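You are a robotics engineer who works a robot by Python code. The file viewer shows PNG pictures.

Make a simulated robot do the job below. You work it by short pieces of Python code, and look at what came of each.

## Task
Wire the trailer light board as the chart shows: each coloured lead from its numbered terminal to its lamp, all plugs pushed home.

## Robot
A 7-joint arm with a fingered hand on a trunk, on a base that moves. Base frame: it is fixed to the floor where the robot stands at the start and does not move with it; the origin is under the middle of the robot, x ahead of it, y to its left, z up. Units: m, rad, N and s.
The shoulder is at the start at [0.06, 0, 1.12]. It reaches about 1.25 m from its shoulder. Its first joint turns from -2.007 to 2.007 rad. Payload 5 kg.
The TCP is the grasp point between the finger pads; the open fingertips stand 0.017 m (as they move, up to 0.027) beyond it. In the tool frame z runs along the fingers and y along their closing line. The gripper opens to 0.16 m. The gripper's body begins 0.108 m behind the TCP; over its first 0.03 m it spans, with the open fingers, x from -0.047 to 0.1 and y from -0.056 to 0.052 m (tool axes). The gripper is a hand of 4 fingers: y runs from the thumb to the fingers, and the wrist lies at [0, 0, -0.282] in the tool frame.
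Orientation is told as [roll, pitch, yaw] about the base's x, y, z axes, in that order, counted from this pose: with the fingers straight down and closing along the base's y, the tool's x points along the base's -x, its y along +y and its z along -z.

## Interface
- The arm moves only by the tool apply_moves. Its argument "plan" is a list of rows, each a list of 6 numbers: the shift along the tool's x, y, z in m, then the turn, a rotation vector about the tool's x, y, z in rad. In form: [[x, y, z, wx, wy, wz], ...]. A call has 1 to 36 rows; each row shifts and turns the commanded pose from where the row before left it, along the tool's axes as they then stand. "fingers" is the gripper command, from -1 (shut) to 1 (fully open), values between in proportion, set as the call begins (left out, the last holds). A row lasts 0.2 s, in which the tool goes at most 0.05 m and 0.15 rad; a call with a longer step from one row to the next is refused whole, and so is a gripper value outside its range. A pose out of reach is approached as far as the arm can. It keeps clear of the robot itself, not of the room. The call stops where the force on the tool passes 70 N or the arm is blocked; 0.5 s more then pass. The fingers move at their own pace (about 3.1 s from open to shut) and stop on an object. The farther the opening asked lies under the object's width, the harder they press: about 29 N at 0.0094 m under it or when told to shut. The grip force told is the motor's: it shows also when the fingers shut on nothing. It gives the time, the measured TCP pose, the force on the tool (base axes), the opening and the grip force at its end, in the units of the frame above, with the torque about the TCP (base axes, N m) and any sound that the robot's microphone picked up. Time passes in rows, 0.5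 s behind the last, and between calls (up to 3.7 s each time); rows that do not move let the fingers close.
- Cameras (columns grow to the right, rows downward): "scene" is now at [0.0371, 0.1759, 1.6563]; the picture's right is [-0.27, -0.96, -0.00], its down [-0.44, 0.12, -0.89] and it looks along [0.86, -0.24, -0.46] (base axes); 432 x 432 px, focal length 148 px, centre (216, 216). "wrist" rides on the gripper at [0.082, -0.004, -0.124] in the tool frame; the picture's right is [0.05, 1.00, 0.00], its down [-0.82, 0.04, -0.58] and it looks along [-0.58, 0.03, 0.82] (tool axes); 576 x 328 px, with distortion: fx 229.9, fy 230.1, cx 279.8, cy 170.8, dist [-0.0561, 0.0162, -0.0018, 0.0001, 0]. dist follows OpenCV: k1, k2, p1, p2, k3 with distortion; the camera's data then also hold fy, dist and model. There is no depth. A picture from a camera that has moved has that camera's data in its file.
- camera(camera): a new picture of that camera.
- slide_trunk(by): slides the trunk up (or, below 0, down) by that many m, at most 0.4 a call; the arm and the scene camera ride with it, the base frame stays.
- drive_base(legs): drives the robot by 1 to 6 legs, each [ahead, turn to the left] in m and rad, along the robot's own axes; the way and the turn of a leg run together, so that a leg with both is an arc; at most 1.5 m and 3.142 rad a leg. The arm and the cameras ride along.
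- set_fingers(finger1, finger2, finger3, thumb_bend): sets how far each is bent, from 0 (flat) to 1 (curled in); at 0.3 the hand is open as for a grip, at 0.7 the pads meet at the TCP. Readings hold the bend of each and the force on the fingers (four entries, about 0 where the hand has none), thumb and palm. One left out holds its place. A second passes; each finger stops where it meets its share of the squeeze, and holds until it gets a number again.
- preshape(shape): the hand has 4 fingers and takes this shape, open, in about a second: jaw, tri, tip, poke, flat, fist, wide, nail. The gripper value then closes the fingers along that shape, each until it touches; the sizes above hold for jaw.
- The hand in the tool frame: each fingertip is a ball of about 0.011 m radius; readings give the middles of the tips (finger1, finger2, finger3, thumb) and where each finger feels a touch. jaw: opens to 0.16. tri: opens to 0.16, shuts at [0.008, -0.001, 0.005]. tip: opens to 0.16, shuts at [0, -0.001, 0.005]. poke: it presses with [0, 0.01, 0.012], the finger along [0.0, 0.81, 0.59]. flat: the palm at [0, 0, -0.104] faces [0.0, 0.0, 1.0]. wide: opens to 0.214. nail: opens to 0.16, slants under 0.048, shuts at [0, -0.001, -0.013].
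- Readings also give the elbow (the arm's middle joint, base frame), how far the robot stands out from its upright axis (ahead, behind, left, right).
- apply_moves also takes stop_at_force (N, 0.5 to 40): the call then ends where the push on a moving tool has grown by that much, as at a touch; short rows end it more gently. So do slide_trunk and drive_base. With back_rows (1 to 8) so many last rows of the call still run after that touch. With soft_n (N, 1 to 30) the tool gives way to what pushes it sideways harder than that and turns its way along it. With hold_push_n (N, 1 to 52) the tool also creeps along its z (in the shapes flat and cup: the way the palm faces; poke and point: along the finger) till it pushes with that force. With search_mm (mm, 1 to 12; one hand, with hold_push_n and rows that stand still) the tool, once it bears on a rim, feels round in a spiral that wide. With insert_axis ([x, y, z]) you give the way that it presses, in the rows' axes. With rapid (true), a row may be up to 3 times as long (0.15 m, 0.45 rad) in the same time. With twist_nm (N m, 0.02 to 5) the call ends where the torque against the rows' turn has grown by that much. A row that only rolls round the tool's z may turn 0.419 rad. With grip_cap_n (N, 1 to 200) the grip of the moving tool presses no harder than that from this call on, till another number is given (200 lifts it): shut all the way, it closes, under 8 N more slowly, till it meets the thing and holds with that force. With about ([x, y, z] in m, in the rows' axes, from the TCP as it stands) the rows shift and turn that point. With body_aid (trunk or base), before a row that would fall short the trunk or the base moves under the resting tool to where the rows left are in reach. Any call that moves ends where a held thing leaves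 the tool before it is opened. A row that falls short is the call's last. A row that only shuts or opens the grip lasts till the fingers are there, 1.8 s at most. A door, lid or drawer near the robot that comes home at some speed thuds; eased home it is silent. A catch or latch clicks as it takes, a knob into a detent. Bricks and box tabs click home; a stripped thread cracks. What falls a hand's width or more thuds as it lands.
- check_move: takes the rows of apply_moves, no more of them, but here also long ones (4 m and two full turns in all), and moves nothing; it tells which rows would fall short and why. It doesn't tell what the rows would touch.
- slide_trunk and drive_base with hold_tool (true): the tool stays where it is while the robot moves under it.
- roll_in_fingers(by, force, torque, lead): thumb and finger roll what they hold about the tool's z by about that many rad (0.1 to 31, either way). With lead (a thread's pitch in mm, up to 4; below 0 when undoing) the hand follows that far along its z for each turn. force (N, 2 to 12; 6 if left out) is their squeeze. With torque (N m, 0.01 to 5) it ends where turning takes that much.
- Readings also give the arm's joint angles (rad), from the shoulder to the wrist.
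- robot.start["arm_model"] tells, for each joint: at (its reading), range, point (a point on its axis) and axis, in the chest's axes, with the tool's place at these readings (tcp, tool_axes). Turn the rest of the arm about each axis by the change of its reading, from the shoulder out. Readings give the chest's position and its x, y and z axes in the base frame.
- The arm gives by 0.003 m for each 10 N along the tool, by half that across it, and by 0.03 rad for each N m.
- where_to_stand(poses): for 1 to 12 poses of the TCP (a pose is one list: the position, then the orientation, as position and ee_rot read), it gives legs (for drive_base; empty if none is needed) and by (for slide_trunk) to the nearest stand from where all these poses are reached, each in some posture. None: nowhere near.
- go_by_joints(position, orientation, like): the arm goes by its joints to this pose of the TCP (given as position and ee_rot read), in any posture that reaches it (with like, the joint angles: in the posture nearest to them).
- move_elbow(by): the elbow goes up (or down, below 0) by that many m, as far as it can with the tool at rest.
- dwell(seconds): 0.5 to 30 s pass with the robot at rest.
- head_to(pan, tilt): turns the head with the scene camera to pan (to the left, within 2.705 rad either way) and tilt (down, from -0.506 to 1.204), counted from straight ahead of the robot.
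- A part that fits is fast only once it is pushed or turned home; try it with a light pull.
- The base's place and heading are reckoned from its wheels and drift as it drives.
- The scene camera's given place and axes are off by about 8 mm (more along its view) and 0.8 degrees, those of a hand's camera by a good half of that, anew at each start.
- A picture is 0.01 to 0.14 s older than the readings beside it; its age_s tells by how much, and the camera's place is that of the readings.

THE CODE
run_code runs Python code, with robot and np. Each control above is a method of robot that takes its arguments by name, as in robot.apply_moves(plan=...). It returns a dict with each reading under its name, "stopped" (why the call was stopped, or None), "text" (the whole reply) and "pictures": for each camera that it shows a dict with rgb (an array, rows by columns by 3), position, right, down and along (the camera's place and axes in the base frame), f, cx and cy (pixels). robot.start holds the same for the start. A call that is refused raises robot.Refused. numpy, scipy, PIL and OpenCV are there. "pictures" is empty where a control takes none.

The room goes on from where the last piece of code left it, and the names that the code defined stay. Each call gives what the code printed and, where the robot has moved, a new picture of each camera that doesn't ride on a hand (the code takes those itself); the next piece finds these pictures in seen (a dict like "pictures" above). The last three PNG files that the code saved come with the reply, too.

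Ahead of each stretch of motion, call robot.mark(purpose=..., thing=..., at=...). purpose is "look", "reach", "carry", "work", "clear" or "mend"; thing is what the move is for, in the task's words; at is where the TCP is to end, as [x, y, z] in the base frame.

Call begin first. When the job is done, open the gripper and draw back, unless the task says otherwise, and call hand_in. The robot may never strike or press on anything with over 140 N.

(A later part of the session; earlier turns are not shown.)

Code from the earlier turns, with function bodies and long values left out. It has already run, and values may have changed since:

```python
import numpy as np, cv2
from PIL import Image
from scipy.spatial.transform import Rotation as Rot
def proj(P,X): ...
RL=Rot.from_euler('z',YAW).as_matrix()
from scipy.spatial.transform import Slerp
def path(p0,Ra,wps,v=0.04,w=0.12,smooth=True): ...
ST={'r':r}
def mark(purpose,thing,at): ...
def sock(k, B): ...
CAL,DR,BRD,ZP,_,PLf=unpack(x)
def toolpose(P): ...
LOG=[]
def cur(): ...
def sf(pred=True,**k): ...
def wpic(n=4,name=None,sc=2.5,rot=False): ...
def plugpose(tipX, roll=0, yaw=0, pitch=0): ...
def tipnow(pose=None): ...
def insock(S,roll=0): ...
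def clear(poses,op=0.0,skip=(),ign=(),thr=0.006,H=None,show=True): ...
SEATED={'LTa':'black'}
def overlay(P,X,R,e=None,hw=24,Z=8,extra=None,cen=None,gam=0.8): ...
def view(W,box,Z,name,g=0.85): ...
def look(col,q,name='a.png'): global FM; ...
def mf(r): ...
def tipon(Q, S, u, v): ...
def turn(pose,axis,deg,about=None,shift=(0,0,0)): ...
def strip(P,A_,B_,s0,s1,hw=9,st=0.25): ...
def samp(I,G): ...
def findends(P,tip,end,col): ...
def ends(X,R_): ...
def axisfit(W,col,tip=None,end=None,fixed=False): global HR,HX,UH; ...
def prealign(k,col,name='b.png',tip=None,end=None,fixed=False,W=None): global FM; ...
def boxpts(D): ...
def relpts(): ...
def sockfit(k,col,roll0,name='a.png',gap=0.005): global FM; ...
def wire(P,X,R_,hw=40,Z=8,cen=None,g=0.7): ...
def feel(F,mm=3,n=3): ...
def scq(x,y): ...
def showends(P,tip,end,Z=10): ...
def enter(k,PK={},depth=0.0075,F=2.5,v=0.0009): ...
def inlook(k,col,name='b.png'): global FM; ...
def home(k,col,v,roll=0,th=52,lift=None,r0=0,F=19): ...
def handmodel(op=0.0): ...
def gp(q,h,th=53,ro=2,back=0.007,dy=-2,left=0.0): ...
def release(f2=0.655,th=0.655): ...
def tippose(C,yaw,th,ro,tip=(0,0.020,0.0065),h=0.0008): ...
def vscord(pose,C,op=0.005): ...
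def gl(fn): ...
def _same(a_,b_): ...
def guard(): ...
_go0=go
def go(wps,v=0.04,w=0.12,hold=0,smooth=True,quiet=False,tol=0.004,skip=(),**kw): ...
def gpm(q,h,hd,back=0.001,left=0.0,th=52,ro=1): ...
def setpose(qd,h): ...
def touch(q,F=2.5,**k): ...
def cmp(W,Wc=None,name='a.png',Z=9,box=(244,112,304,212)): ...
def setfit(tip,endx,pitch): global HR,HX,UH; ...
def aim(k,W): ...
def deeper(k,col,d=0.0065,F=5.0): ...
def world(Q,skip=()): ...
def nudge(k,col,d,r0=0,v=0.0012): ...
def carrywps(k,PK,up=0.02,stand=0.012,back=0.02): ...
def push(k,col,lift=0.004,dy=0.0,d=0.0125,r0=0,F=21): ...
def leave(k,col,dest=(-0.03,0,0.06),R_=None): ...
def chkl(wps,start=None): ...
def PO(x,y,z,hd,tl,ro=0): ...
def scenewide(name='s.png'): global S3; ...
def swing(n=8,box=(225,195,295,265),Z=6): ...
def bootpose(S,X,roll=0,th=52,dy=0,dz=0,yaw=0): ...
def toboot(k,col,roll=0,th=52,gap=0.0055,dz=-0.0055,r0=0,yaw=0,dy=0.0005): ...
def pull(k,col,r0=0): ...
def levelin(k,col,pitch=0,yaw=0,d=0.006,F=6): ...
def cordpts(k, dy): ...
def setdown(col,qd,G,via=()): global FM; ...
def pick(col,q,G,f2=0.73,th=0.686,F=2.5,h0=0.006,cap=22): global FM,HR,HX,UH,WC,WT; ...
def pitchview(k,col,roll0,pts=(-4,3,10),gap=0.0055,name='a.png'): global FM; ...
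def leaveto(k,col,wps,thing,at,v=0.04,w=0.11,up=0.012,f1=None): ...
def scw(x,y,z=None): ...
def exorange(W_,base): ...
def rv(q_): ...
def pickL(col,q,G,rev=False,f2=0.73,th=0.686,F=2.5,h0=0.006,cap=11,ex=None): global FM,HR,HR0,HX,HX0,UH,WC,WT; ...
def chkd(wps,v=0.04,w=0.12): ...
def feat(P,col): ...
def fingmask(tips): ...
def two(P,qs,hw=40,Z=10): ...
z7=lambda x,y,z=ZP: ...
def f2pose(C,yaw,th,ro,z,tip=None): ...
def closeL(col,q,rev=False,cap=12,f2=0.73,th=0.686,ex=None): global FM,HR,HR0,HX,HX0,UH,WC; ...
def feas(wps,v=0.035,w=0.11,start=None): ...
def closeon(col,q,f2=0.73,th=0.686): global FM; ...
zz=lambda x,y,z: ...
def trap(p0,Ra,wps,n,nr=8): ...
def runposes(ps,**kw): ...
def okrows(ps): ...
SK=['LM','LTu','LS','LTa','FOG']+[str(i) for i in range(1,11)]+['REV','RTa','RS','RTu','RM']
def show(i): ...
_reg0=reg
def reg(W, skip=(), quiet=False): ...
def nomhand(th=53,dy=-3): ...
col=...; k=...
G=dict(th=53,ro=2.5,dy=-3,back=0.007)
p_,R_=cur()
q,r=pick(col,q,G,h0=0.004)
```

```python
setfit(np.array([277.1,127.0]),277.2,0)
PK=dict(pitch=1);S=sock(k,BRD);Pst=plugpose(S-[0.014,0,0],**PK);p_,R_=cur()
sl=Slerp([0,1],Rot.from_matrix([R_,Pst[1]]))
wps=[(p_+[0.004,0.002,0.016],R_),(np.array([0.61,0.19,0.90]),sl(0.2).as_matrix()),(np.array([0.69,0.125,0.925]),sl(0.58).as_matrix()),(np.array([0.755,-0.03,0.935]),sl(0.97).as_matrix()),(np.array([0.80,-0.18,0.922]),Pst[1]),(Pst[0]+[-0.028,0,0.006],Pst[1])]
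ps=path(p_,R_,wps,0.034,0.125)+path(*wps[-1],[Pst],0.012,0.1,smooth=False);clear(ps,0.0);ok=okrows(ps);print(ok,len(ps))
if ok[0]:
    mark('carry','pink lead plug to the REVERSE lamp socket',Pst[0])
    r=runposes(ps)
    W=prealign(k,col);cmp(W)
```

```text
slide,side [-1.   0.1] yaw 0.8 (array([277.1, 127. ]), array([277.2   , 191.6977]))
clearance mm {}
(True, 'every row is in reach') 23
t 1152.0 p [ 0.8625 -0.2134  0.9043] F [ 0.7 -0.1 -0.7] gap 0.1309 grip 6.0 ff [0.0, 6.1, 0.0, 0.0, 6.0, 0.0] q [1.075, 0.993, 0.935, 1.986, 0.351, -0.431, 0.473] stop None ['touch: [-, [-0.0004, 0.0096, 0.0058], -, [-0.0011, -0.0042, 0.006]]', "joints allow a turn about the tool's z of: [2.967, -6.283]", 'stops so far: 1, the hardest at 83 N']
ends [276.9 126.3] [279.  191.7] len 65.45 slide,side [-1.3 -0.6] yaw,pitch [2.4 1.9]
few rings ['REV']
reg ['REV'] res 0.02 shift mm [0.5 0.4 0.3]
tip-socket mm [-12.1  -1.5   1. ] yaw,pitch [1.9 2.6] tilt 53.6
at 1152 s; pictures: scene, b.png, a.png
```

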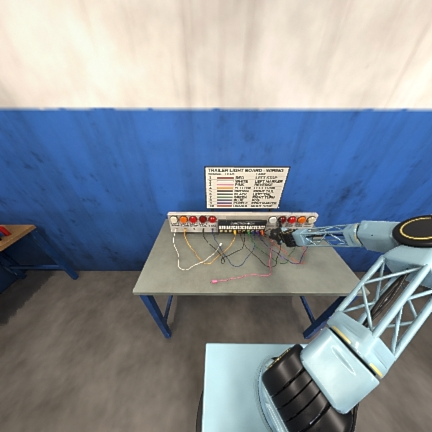

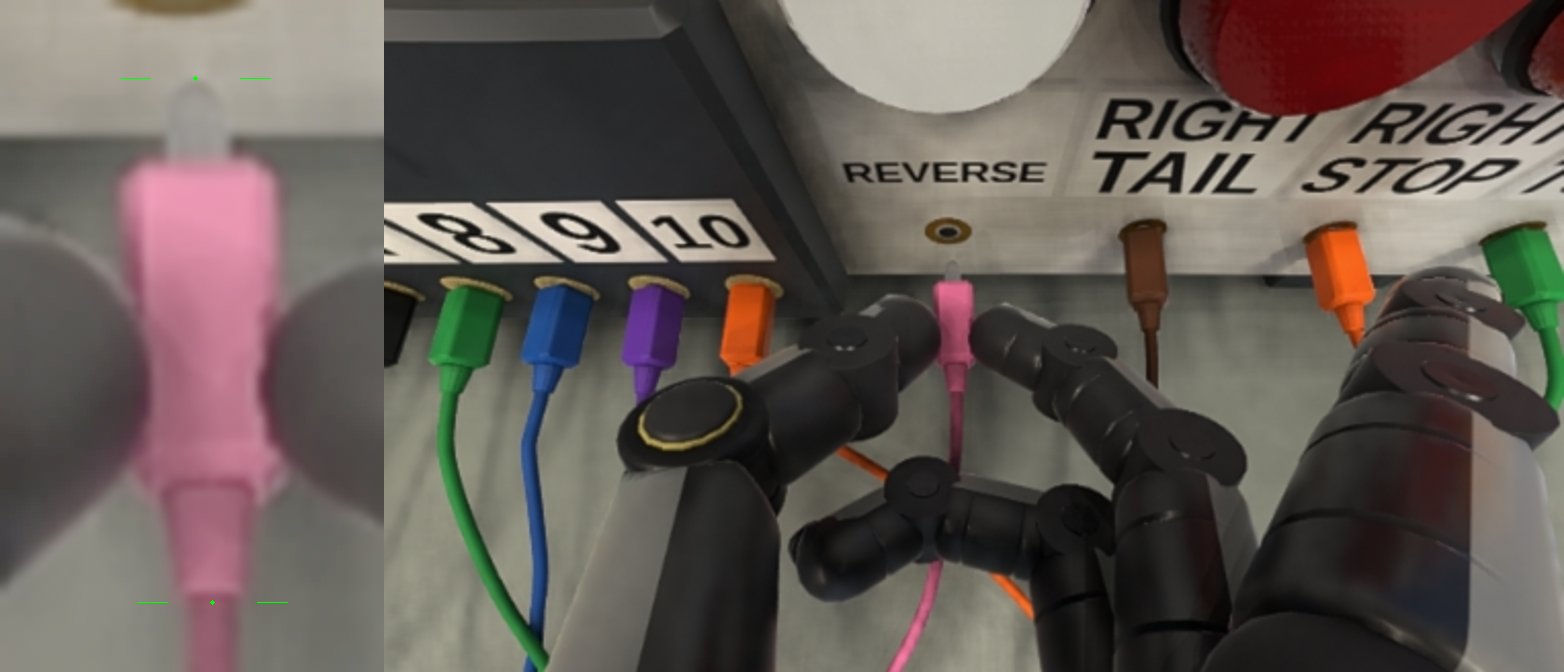

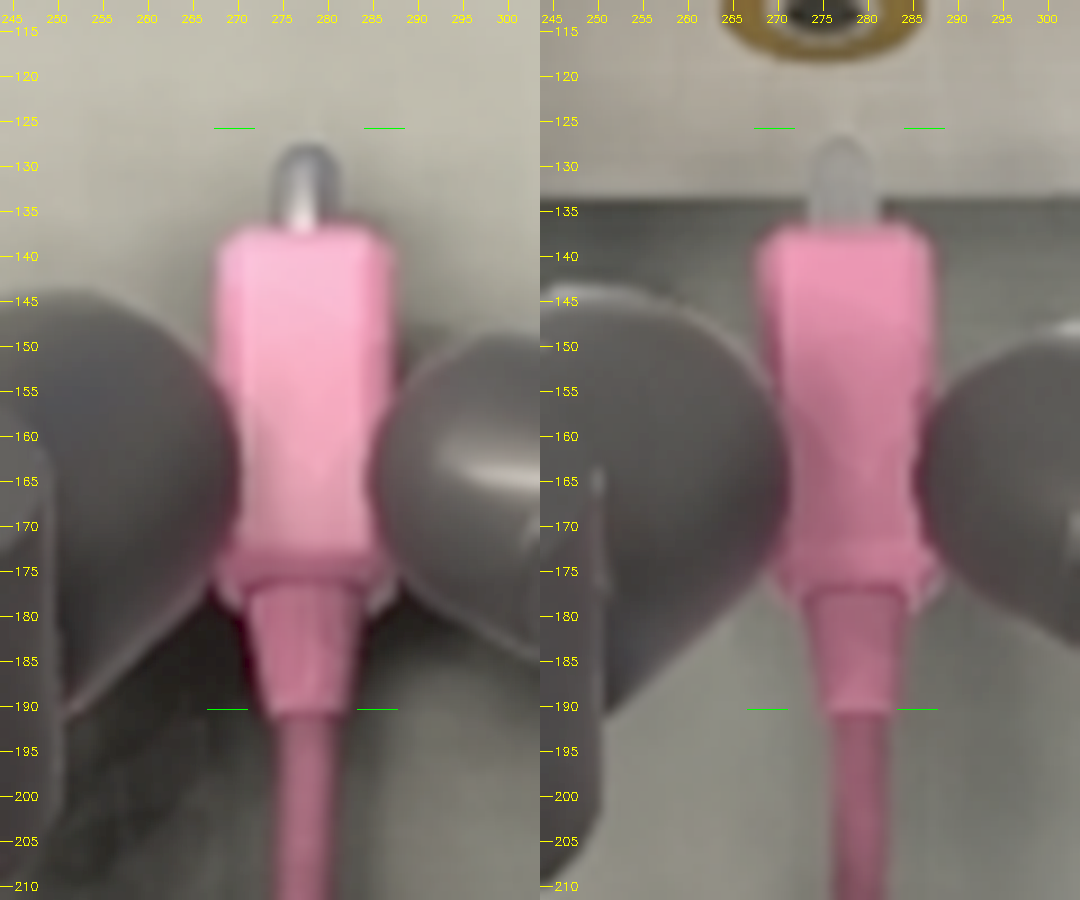

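```python
setfit(np.array([277.2,126.4]),279.0,1);aim(k,W)
mark('work','pink lead plug in the REVERSE socket',plugpose(S+[0.005,0,0],**PK)[0])
r=enter(k,PK,depth=0.0065,F=2.5);o_=inlook(k,col);cmp(o_[0])
```

```text
slide,side [-1.  -0.7] yaw 2.1 (array([277.2, 126.4]), array([279.    , 191.4254]))
few rings ['REV']
reg ['REV'] res 0.02 shift mm [0.5 0.4 0.3]
tip-socket mm [-12.   -1.7   0.5] yaw,pitch [1.6 1.6] tilt 53.6
stopped [-0.1 -0.3 -0.3] [0.0, 6.4, 0.0, 0.0, 6.1, 0.0] tip [ 2.   0.3 -0.2] ['touch: [-, [-0.0009, 0.0094, 0.0063], -, [-0.0014, -0.0042, 0.0063]]']
few rings []
REV gap 8.6 yaw 0.3 pitch 1.2 boot-socket [-45.2  -0.3  -1. ] rigid tip [ 2.2  0.  -0. ] boot moved px [0.2 0.2] rings 0
at 1155 s; pictures: scene, b.png, a.png
```

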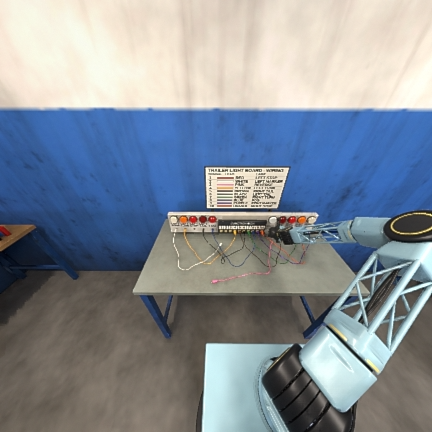

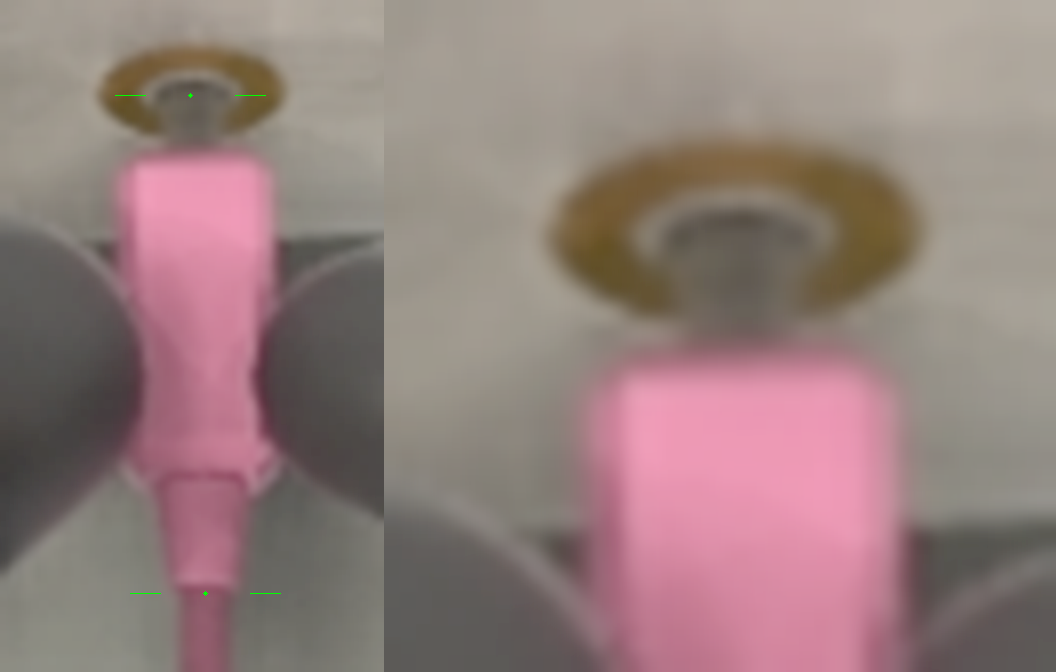

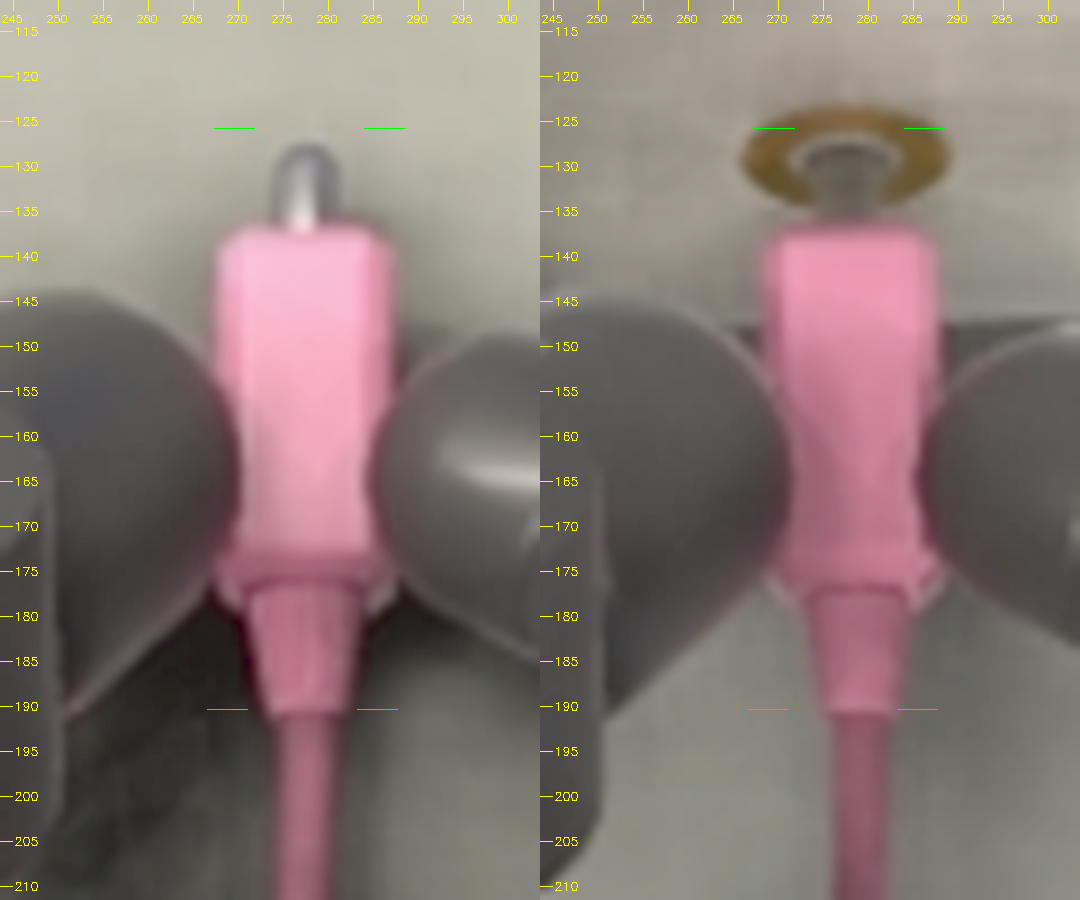

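```python
def reg(W,skip=(),quiet=False):
    # drop rings that lie far from the hand; with none left, use the target's own ring
    p_=toolpose(W)[0];far=tuple(s for s in SK if abs(sock(s,BRD)[1]-p_[1])>0.24)
    near=[s for s in SK if s not in far and s not in SEATED and s not in skip]
    return _reg0(W,skip=(tuple(skip) if len(near)>1 else ())+far,quiet=quiet)
r,gap=levelin(k,col,0.8,0,0.0072,6)
```

```text
stopped [-3.1  2.3  0.4] [0.0, 6.5, 0.1, 0.0, 6.9, 0.0] ['touch: [-, [-0.0012, 0.0069, 0.0061], -, [-0.0011, -0.0062, 0.0057]]']
few rings ['REV']
REV gap 7.0 yaw 0.9 pitch 0.5 boot-socket [-43.6  -0.7  -0.4] rigid tip [ 6.7  0.1 -0.1] boot moved px [1.4 4.4] rings 1
at 1158 s; pictures: scene, b.png
```

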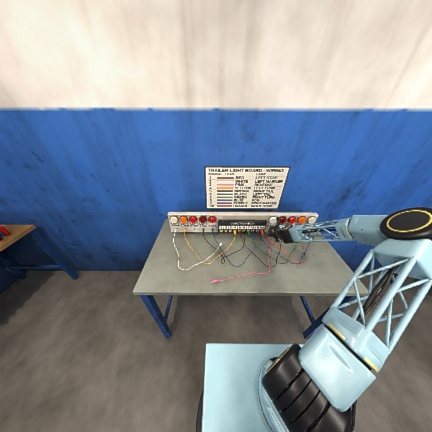

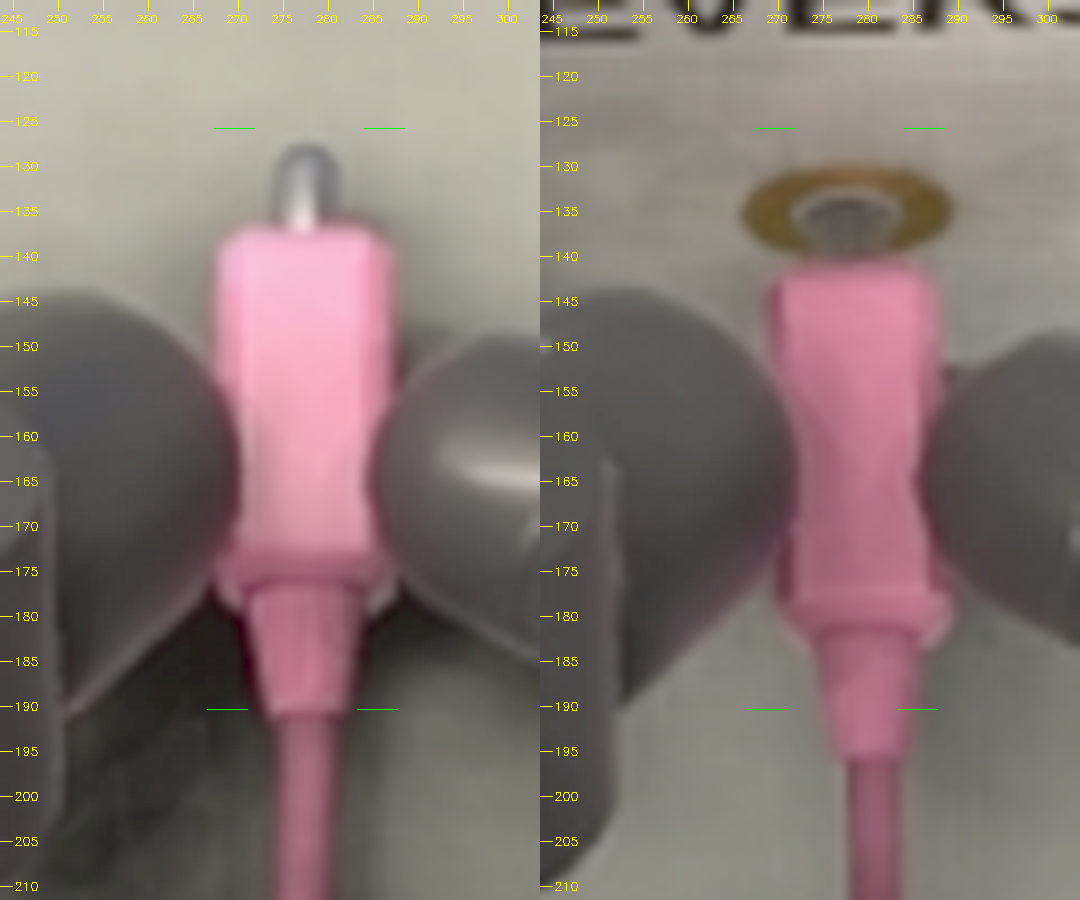

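```python
p_,R_=cur();clear([(p_+[0.003,0.0009,0],R_)],0.0,skip=(k,))
r=go([(p_+[0,0.0009,0],R_),(p_+[0.003,0.0009,0],R_)],v=0.001,smooth=False,stop_at_force=5,quiet=True)
print('stopped' if r['stopped'] else 'no stop',(np.array(r['force'])@RL).round(1),r['finger forces'],[l for l in r['text'].split('\n') if l.startswith(('touch','heard'))])
o_=inlook(k,col);cmp(o_[0],name='b.png')
```

```text
clearance mm {'th/board': (3.7, 0), 'th/box': (2.6, 0)}
stopped [-2.2  0.5  0.2] [0.0, 6.3, 0.1, 0.0, 6.1, 0.0] ['touch: [-, [-0.0015, 0.0076, 0.0059], -, [-0.0003, -0.0058, 0.0064]]']
few rings ['REV']
REV gap -2.2 yaw -3.0 pitch 1.4 boot-socket [-34.3   1.8  -0.9] rigid tip [ 8.6  0.9 -0.5] boot moved px [-1.4 -6.4] rings 1
at 1159 s; pictures: scene, b.png
```

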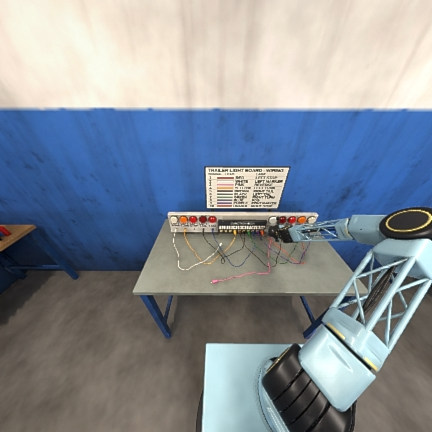

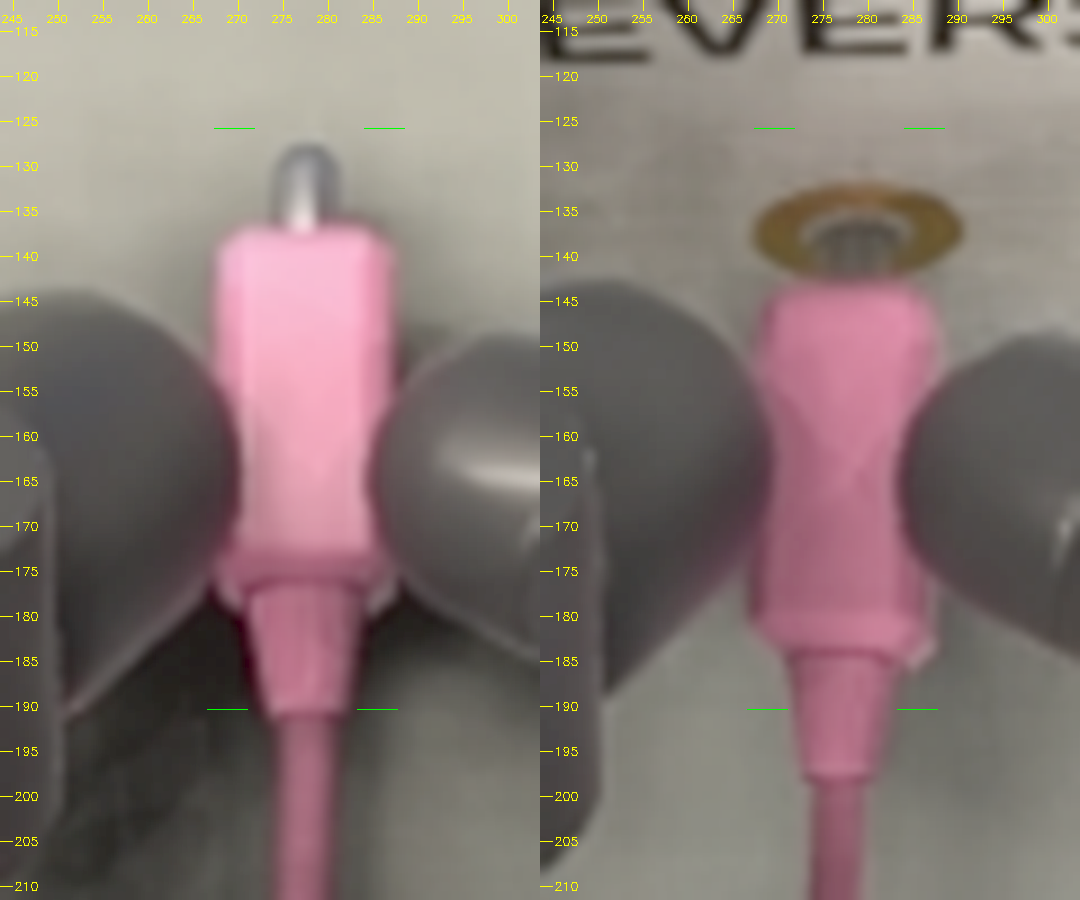

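```python
p_,R_=cur()
r=go([(p_+[0,-0.0003,0],R_)],v=0.001,smooth=False,quiet=True,grip_cap_n=35)
r=sf(finger2=0.745,thumb_bend=0.69)
p_,R_=cur();r=go([(p_+[0.0036,0,0],R_)],v=0.001,smooth=False,stop_at_force=8,quiet=True)
print('stopped' if r['stopped'] else 'no stop',(np.array(r['force'])@RL).round(1),r['finger forces'],[l for l in r['text'].split('\n') if l.startswith(('touch','heard'))])
FM=fingmask(r['fingertips']);W=wpic(6);Q,pose,o=reg(W);ST['est']=pose;print(((tipnow(pose)-S)*1000).round(1));cmp(W,name='b.png')
```

```text
t 1161.0 p [ 0.8821 -0.2101  0.9056] F [-0.8 -1.6  3.6] gap 0.1268 grip 6.7 ff [0.0, 7.4, 0.0, 0.0, 7.1, 0.1] q [1.002, 0.967, 0.888, 1.936, 0.431, -0.419, 0.473] stop None ['mean force: [-1.15, -2.93, 2.67]', 'touch: [-, [-0.0042, 0.0056, 0.0113], -, [-0.0041, -0.0047, 0.0115]]', 'stops so far: 1, the hardest at 83 N']
   [[0.0296, 0.1273, -0.0167], [0.0004, 0.0115, 0.0047], [-0.0302, -0.025, -0.0524], [0.0003, -0.0095, 0.0041]] [0.0, 0.7, 1.0, 0.74]
stopped [-4.  -5.7  1.2] [0.0, 2.9, 0.1, 0.0, 10.7, 0.1] ['touch: [-, [-0.0058, 0.0013, 0.0122], -, [0.0062, -0.0463, -0.001]]']
few rings ['REV']
reg ['REV'] res 0.03 shift mm [ 1.2 -0.5  0.5]
[ 8.1 -5.3  0.3]
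at 1162 s; pictures: scene, b.png
```

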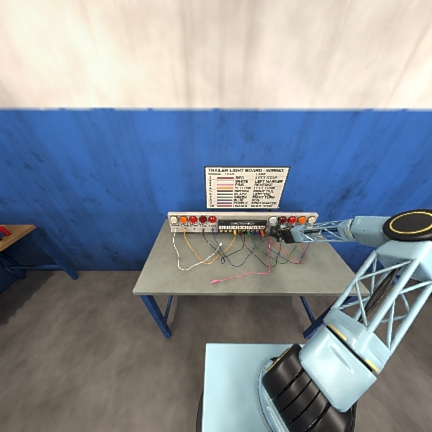

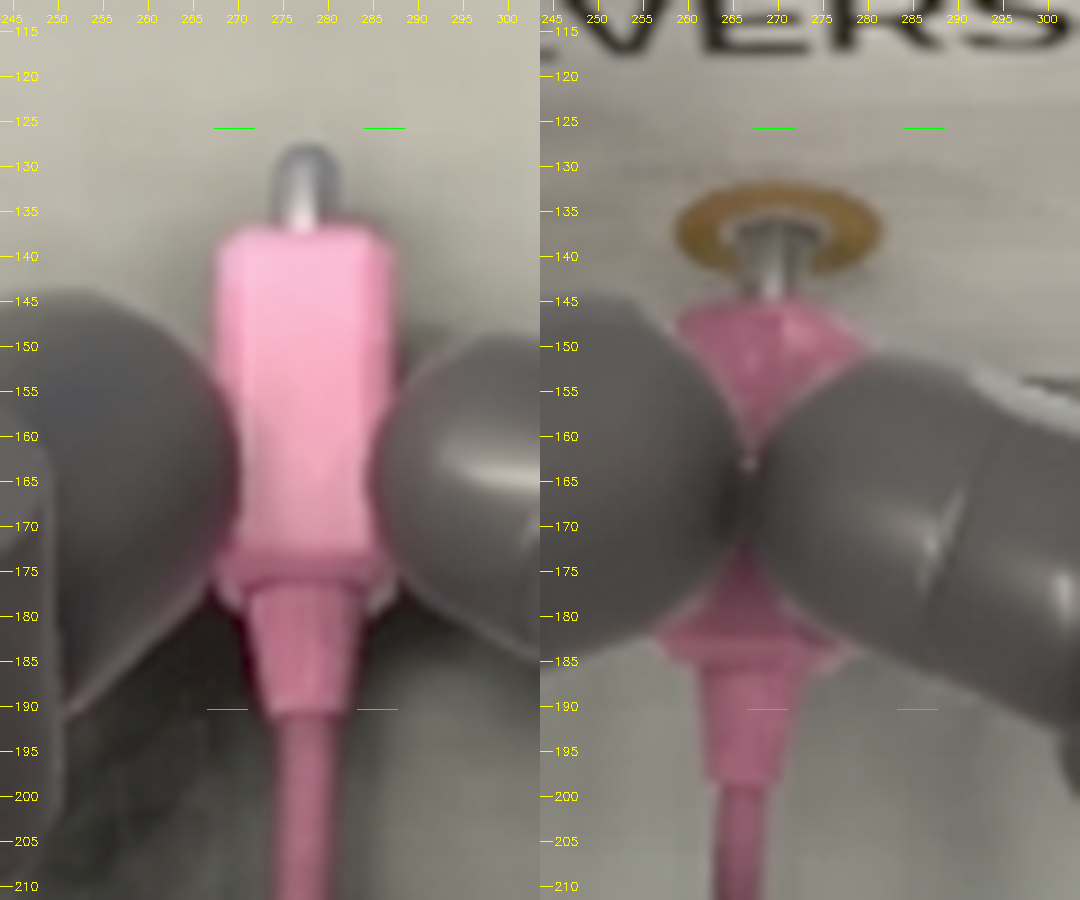

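```python
mark('mend','pink lead plug in the REVERSE socket',cur()[0]+[-0.008,0,0.004])
p_,R_=cur();r=_go0([(p_+[-0.0012,0,0.003],R_),(p_+[-0.009,0,0.005],R_)],v=0.003,smooth=False,quiet=True,grip_cap_n=26)
print((np.array(r['force'])@RL).round(1),r['finger forces'],[l for l in r['text'].split('\n') if l.startswith(('touch','heard'))])
r=release(0.655,0.664);print(r['fingertips'],r['finger forces'])
v_=sockfit(k,col,0,gap=0.007)
```

```text
[-0.2 -2.8  1.3] [0.1, 2.8, 0.1, 0.1, 0.2, 0.1] ['touch: [-, [-0.0057, -0.0059, 0.0109], -, -]']
[[0.0296, 0.1273, -0.0167], [-0.0002, 0.0193, 0.0073], [-0.0302, -0.025, -0.0524], [0.0001, -0.0337, -0.0002]] [0.0, 0.0, 0.0, 0.0, 3.0, 0.1]
few rings ['REV']
REV gap 8.1 yaw,pitch,roll [-15.2   9.5  52.9] side 0.2 rms 0.11 dil 0.29 PC-S [-26.3  -2.7  12.9] rings 1
at 1164 s; pictures: scene, a.png
```

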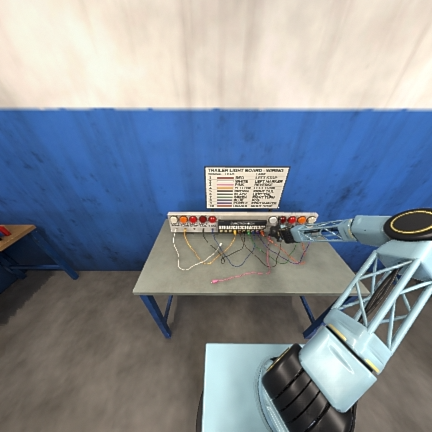

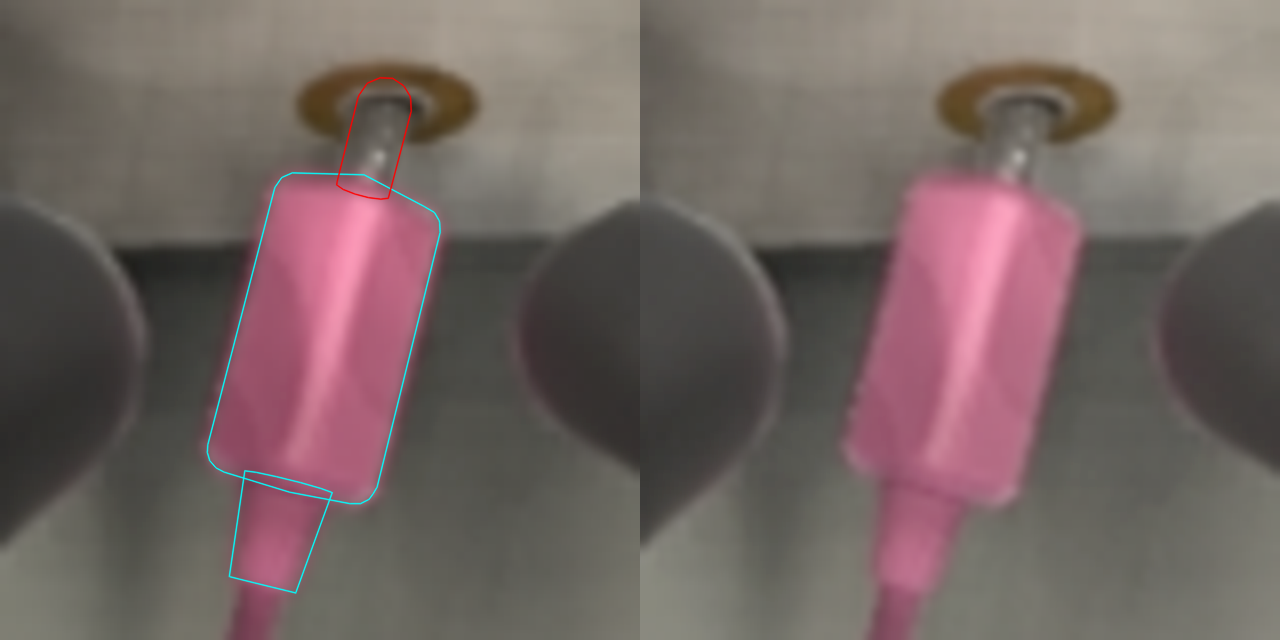

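```python
print(r['bend'],[l for l in r['text'].split('\n') if l.startswith('touch')])
W1=wpic(6);Q1,pose,o=reg(W1);ST['est']=pose
bp=bootpose(S,-0.043,0,52,dy=0.0,dz=0.011,yaw=0);clear([bp],0.015,skip=(k,))
r=_go0([bp],v=0.006,smooth=False,quiet=True);print((np.array(r['force'])@RL).round(1),r['finger forces'],r['fingertips'],r['bend'])
v_=sockfit(k,col,53,gap=0.008);W2=wpic(6);Q2,pose,o=reg(W2);ST['est']=pose
```

```text
[0.0, 0.66, 1.0, 0.55] ['touch: [-, -, -, [0.0044, -0.0453, 0.0034]]']
few rings ['REV']
reg ['REV'] res 0.03 shift mm [-1.1 -1.2 -0.6]
clearance mm {}
[0.8 0.2 0.3] [0.0, 0.1, 0.0, 0.0, 0.0, 0.1] [[0.0296, 0.1273, -0.0167], [0.0, 0.0199, 0.0064], [-0.0302, -0.025, -0.0524], [0.0002, -0.038, -0.0004]] [0.0, 0.65, 1.0, 0.54]
few rings ['REV']
REV gap 9.4 yaw,pitch,roll [-13.7   0.9  52.6] side 0.6 rms 0.11 dil 0.33 PC-S [-43.2   0.7  11.8] rings 1
few rings ['REV']
reg ['REV'] res 0.03 shift mm [ 0.4 -1.4  0.3]
at 1165 s; pictures: scene, a.png
```

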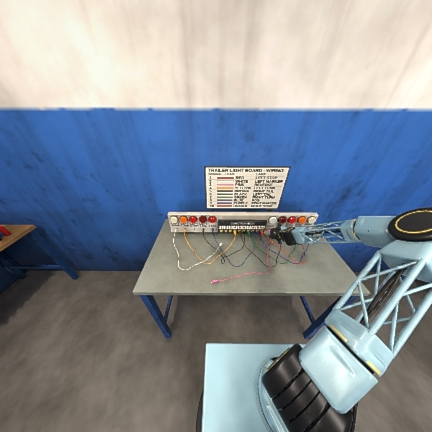

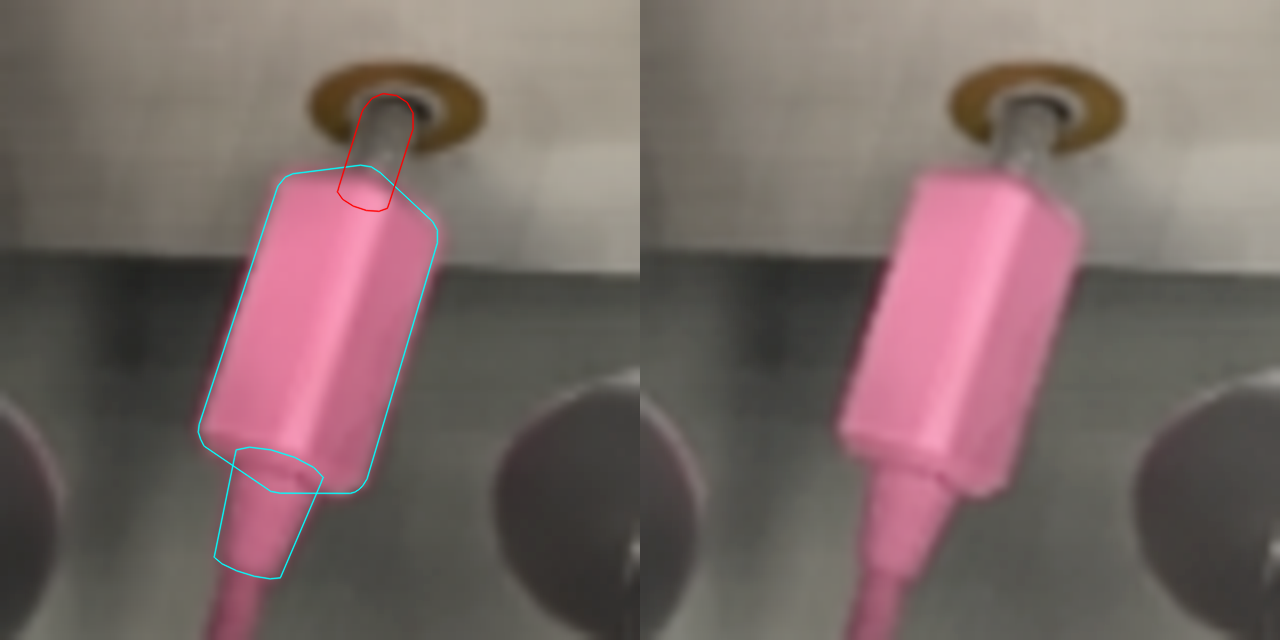

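```python
def hgt(Qa,Qb,col,cx,cy,hx=0.007,hy=0.013,zs=np.arange(-0.02,0.0081,0.0005)):
    Fa,Fb=feat(Qa,col).astype(np.float32),feat(Qb,col).astype(np.float32);out=[]
    # window fixed in picture b
    c=S+[cx,cy,-0.006];g=np.array([[c[0]+a,c[1]+b,c[2]] for a in np.arange(-hx,hx,0.0003) for b in np.arange(-hy,hy,0.0003)]);ub=proj(Qb,g);d=g-Qb['position']
    sm=lambda F,u:cv2.remap(F,u[:,0].astype(np.float32)[None],u[:,1].astype(np.float32)[None],cv2.INTER_CUBIC)[0]
    b=sm(Fb,ub)
    for z in zs:
        X=Qb['position']+d*((S[2]+z-Qb['position'][2])/d[:,2])[:,None];out.append(np.corrcoef(sm(Fa,proj(Qa,X)),b)[0,1])
    i=int(np.argmax(out));return round(zs[i]*1000,1),round(out[i],4)
for nm,cx,cy,hx in(('front',-0.010,0.002,0.006),('flange',-0.033,0.009,0.005),('boot end',-0.043,0.0115,0.004),('rear',-0.038,0.010,0.009)):print(nm,hgt(Q1,Q2,col,cx,cy,hx))
print((Q2['position']-Q1['position'])*1000)
for r_,_,_ in LOG[-14:]:print(r_['t'],r_['bend'][3],r_['fingertips'][3],r_['finger forces'][4])
```

```text
front (np.float64(-3.0), np.float64(0.9883))
flange (np.float64(-12.5), np.float64(0.9937))
boot end (np.float64(-12.0), np.float64(0.9966))
rear (np.float64(-12.0), np.float64(0.9954))
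[-15.6081   7.1271  -0.6247]
1144.1 0.65 [-0.0005, -0.0218, 0.0047] 0.1
1145.8 0.65 [-0.0005, -0.0218, 0.0047] 0.0
1147.0 0.69 [0.0005, -0.0143, 0.005] 6.8
1152.0 0.69 [0.0006, -0.0137, 0.0039] 6.0
1153.1 0.69 [0.0006, -0.0137, 0.0039] 5.9
1155.2 0.69 [0.0006, -0.0137, 0.0039] 6.1
1157.4 0.69 [0.0002, -0.0162, 0.0045] 6.9
1159.3 0.7 [-0.0003, -0.0147, 0.0061] 6.1
1159.9 0.64 [0.0003, -0.0193, 0.0014] 0.2
1161.0 0.74 [0.0003, -0.0095, 0.0041] 7.1
1162.0 0.37 [0.0, -0.0172, 0.0032] 10.7
1163.2 0.4 [0.0004, -0.0265, 0.0017] 0.2
1164.4 0.55 [0.0001, -0.0337, -0.0002] 3.0
1165.4 0.54 [0.0002, -0.038, -0.0004] 0.0
at 1165 s; pictures: none, as the robot has not moved
```

```python
r=sf(finger2=0.655,thumb_bend=0.64)
for y_ in(0.001,0.003,0.005):
  for ro_ in(0,5):
    print(y_,ro_,end=' ');clear([bootpose(S,-0.0398,ro_,52,dy=y_,dz=-0.011,yaw=0)],0.0075,skip=(k,))
W=wpic(4);view(W,(0,0,576,328),2.5,'a.png')
```

```text
t 1166.3 p [ 0.8624 -0.2113  0.9069] F [0.4 1.1 0. ] gap 0.1412 grip 0.1 ff [0.0, 0.0, 0.1, 0.0, 0.0, 0.1] q [1.038, 0.946, 0.894, 1.977, 0.38, -0.4, 0.449] stop None ['mean force: [-0.1, -0.19, 0.07]', 'stops so far: 1, the hardest at 83 N']
   [[0.0296, 0.1273, -0.0167], [-0.0008, 0.0218, 0.0068], [-0.0302, -0.025, -0.0524], [0.0005, -0.0253, 0.0042]] [0.0, 0.65, 1.0, 0.64]
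0.001 0 clearance mm {'th/plugs': (1.0, 0)}
0.001 5 clearance mm {'f1/plugs': (0.7, 0), 'th/plugs': (5.8, 0)}
0.003 0 clearance mm {'th/plugs': (-0.2, 0)}
0.003 5 clearance mm {'f1/plugs': (1.7, 0), 'th/plugs': (4.4, 0)}
0.005 0 clearance mm {'th/plugs': (-1.6, 0)}
0.005 5 clearance mm {'f1/plugs': (2.9, 0), 'th/plugs': (3.1, 0)}
at 1166 s; pictures: scene, a.png
```

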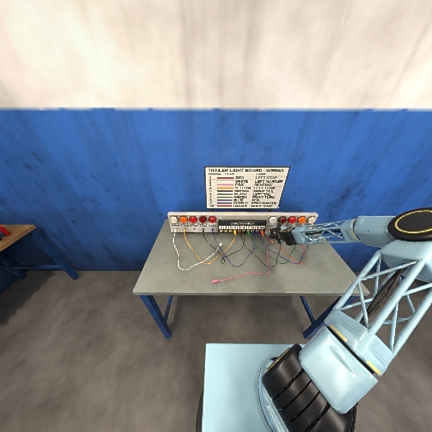

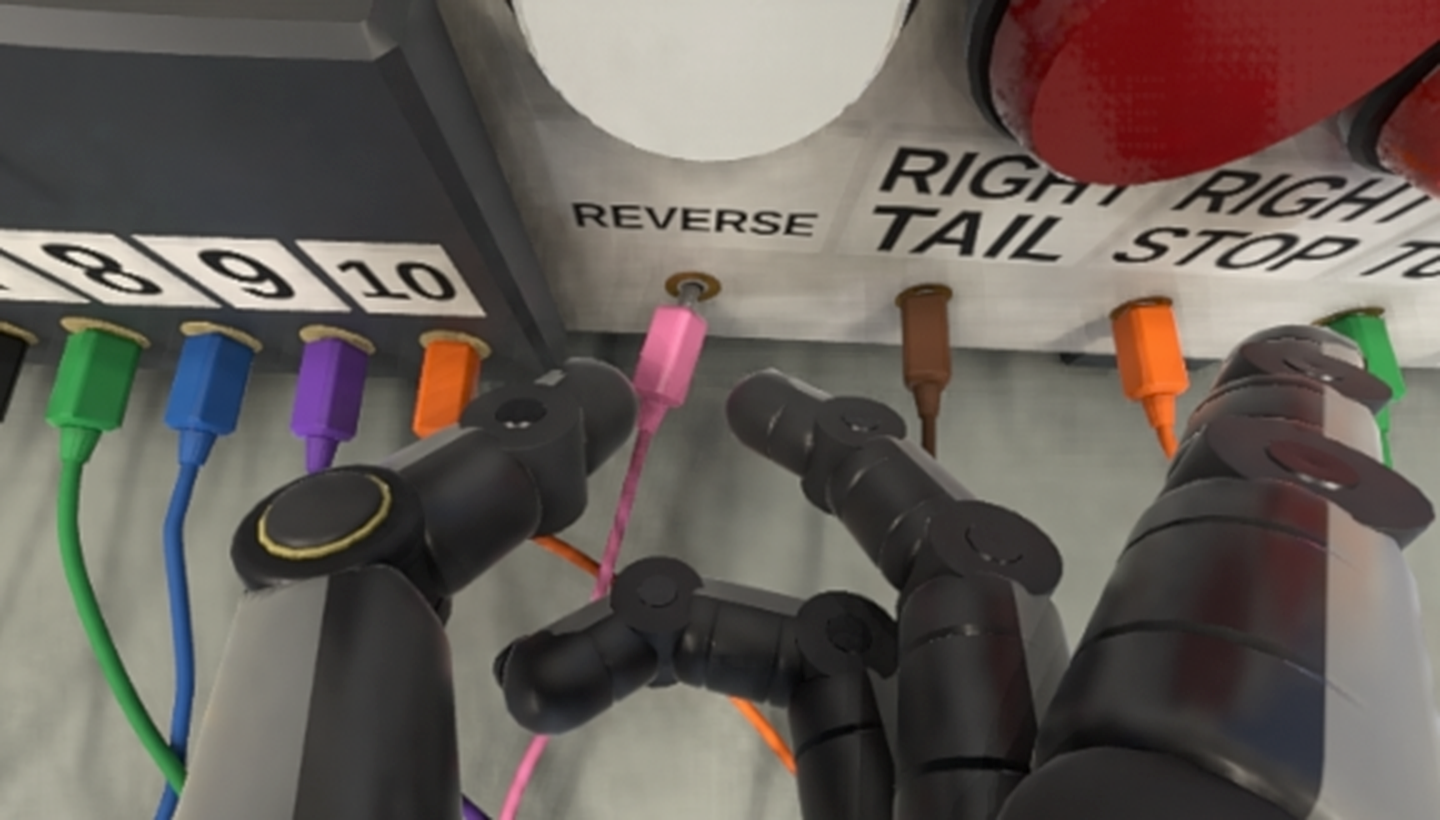

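```python
bp=bootpose(S,-0.0402,4,52,dy=0.0042,dz=-0.011,yaw=0);p_,R_=cur()
r=go([(np.r_[p_[0]*0.7+bp[0][0]*0.3,bp[0][1],p_[2]-0.009],bp[1]),bp],v=0.004,w=0.04,quiet=True,tol=0.005,skip=(k,));print((np.array(r['force'])@RL).round(1),r['finger forces'])
v_=sockfit(k,col,53,gap=0.008)
```

```text
[0.5 0.1 0.5] [0.0, 0.0, 0.0, 0.0, 0.0, 0.0]
few rings ['REV']
REV gap 9.4 yaw,pitch,roll [-14.3   2.4  54.7] side 0.3 rms 0.09 dil 0.54 PC-S [-39.    3.6 -11. ] rings 1
at 1168 s; pictures: scene, a.png
```

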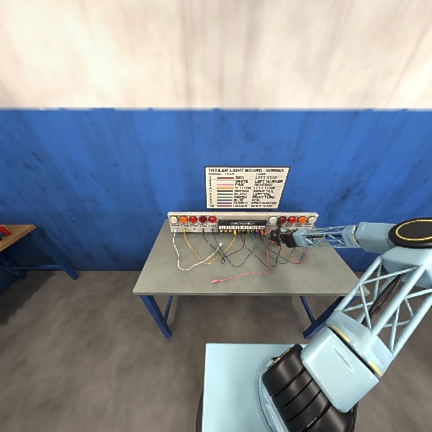

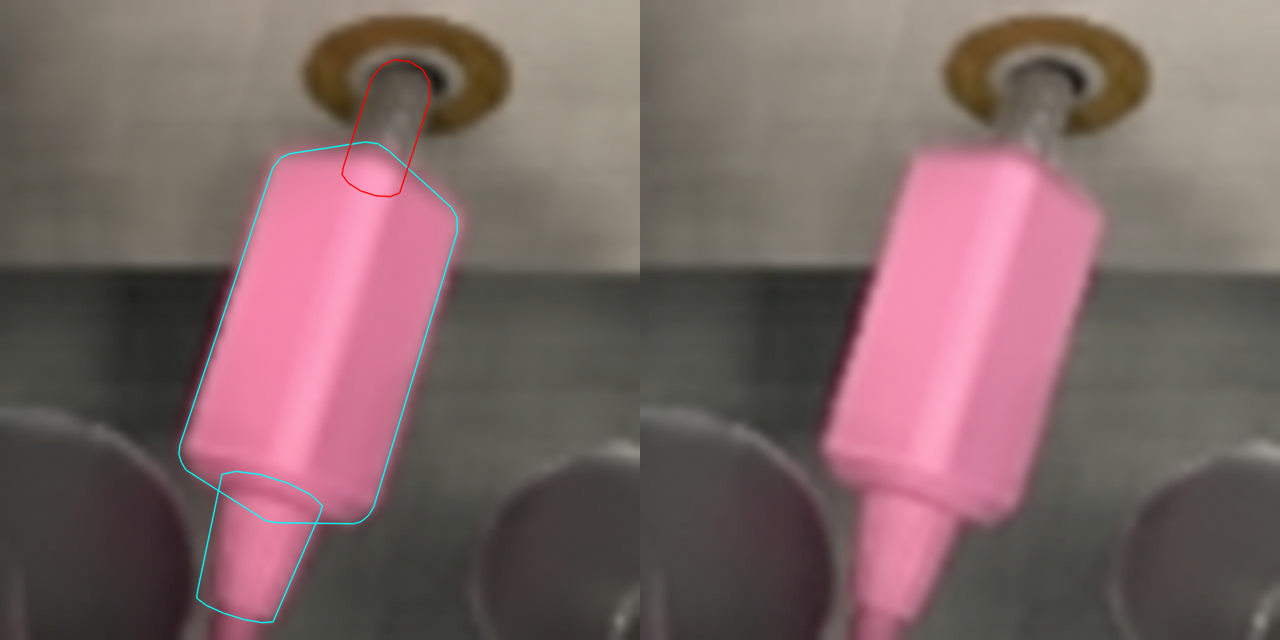

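```python
W3=wpic(6);Q3,pose,o=reg(W3);ST['est']=pose
for A_,B_ in((Q1,Q3),(Q2,Q3)):
    print([(nm,)+tuple(map(float,hgt(A_,B_,col,cx,cy,hx,zs=np.arange(-0.025,0.0121,0.0005)))) for nm,cx,cy,hx in(('front',-0.010,0.002,0.006),('flange',-0.033,0.009,0.005),('boot end',-0.043,0.0115,0.004))],((B_['position']-A_['position'])*1000).round(1))
ims=[]
for Q_ in(Q1,Q2,Q3):
  row=[]
  for pit,g_ in((3,0.0094),(11,0.0086),(18,0.008)):
    X,R_=insock(S,53)(np.array([g_,np.radians(-14.5),np.radians(pit),0,0.0003,0]));row.append(overlay(Q_,X,R_,hw=38,Z=5,cen=proj(Q_,S+[-0.022,0.005,-0.004])[0]))
  ims.append(np.hstack(row))
Image.fromarray(np.vstack(ims)).save('a.png')
```

```text
few rings ['REV']
reg ['REV'] res 0.02 shift mm [ 0.9 -0.1  0.6]
[('front', 1.0, 0.9844), ('flange', -6.0, 0.9815), ('boot end', -10.0, 0.9824)] [-10.9  -1.  -23.6]
[('front', -2.0, 0.9936), ('flange', -6.5, 0.9861), ('boot end', -9.5, 0.98)] [  4.7  -8.1 -23. ]
at 1168 s; pictures: a.png
```

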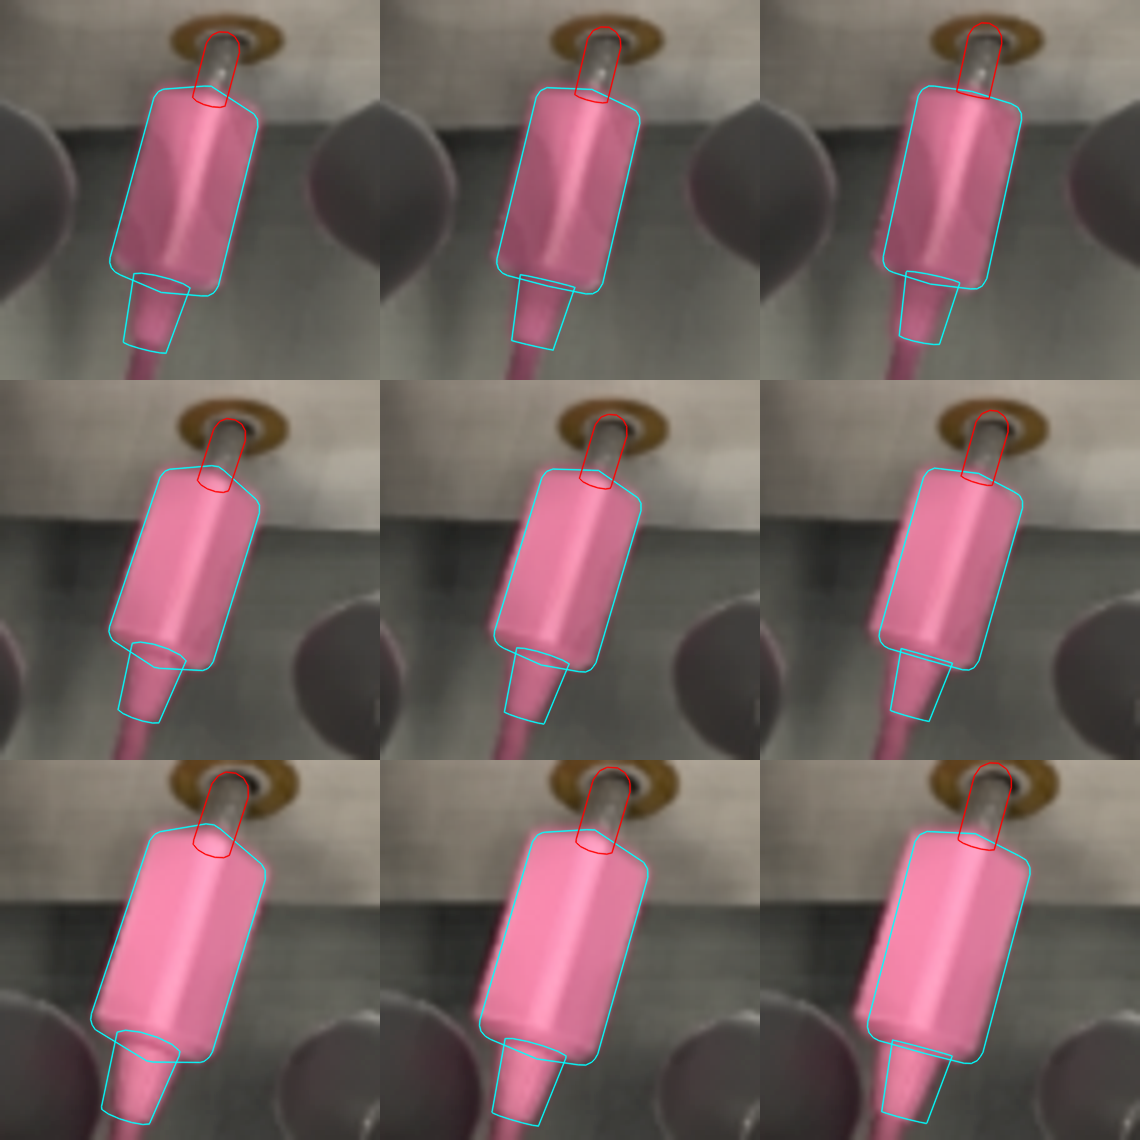

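```python
p_,R_=cur();r=go([(p_+[-0.0022,0.0012,0.0034],R_)],v=0.003,smooth=False,quiet=True,tol=0.005,skip=(k,))
r=sf(finger2=0.745,thumb_bend=0.70);v_=sockfit(k,col,53,gap=0.008)
```

```text
t 1170.2 p [ 0.8602 -0.2085  0.8881] F [-1.8 -1.3 -0.5] gap 0.1303 grip 10.2 ff [0.1, 14.0, 0.0, 0.0, 6.9, 0.0] q [1.07, 1.014, 0.922, 1.963, 0.349, -0.372, 0.468] stop None ['mean force: [-0.18, -1.76, -0.14]', 'touch: [-, [0.005, 0.007, 0.0107], -, [0.0042, -0.0043, 0.0074]]', 'stops so far: 1, the hardest at 83 N']
   [[0.0296, 0.1273, -0.0167], [-0.0006, 0.0115, 0.0031], [-0.0302, -0.025, -0.0524], [-0.0005, -0.0125, 0.0055]] [0.0, 0.71, 1.0, 0.36]
few rings ['REV']
REV gap 9.0 yaw,pitch,roll [-5.2  6.2 65.5] side 0.1 rms 0.06 dil 0.72 PC-S [-42.9   4.1  -8.4] rings 1
at 1170 s; pictures: scene, a.png
```

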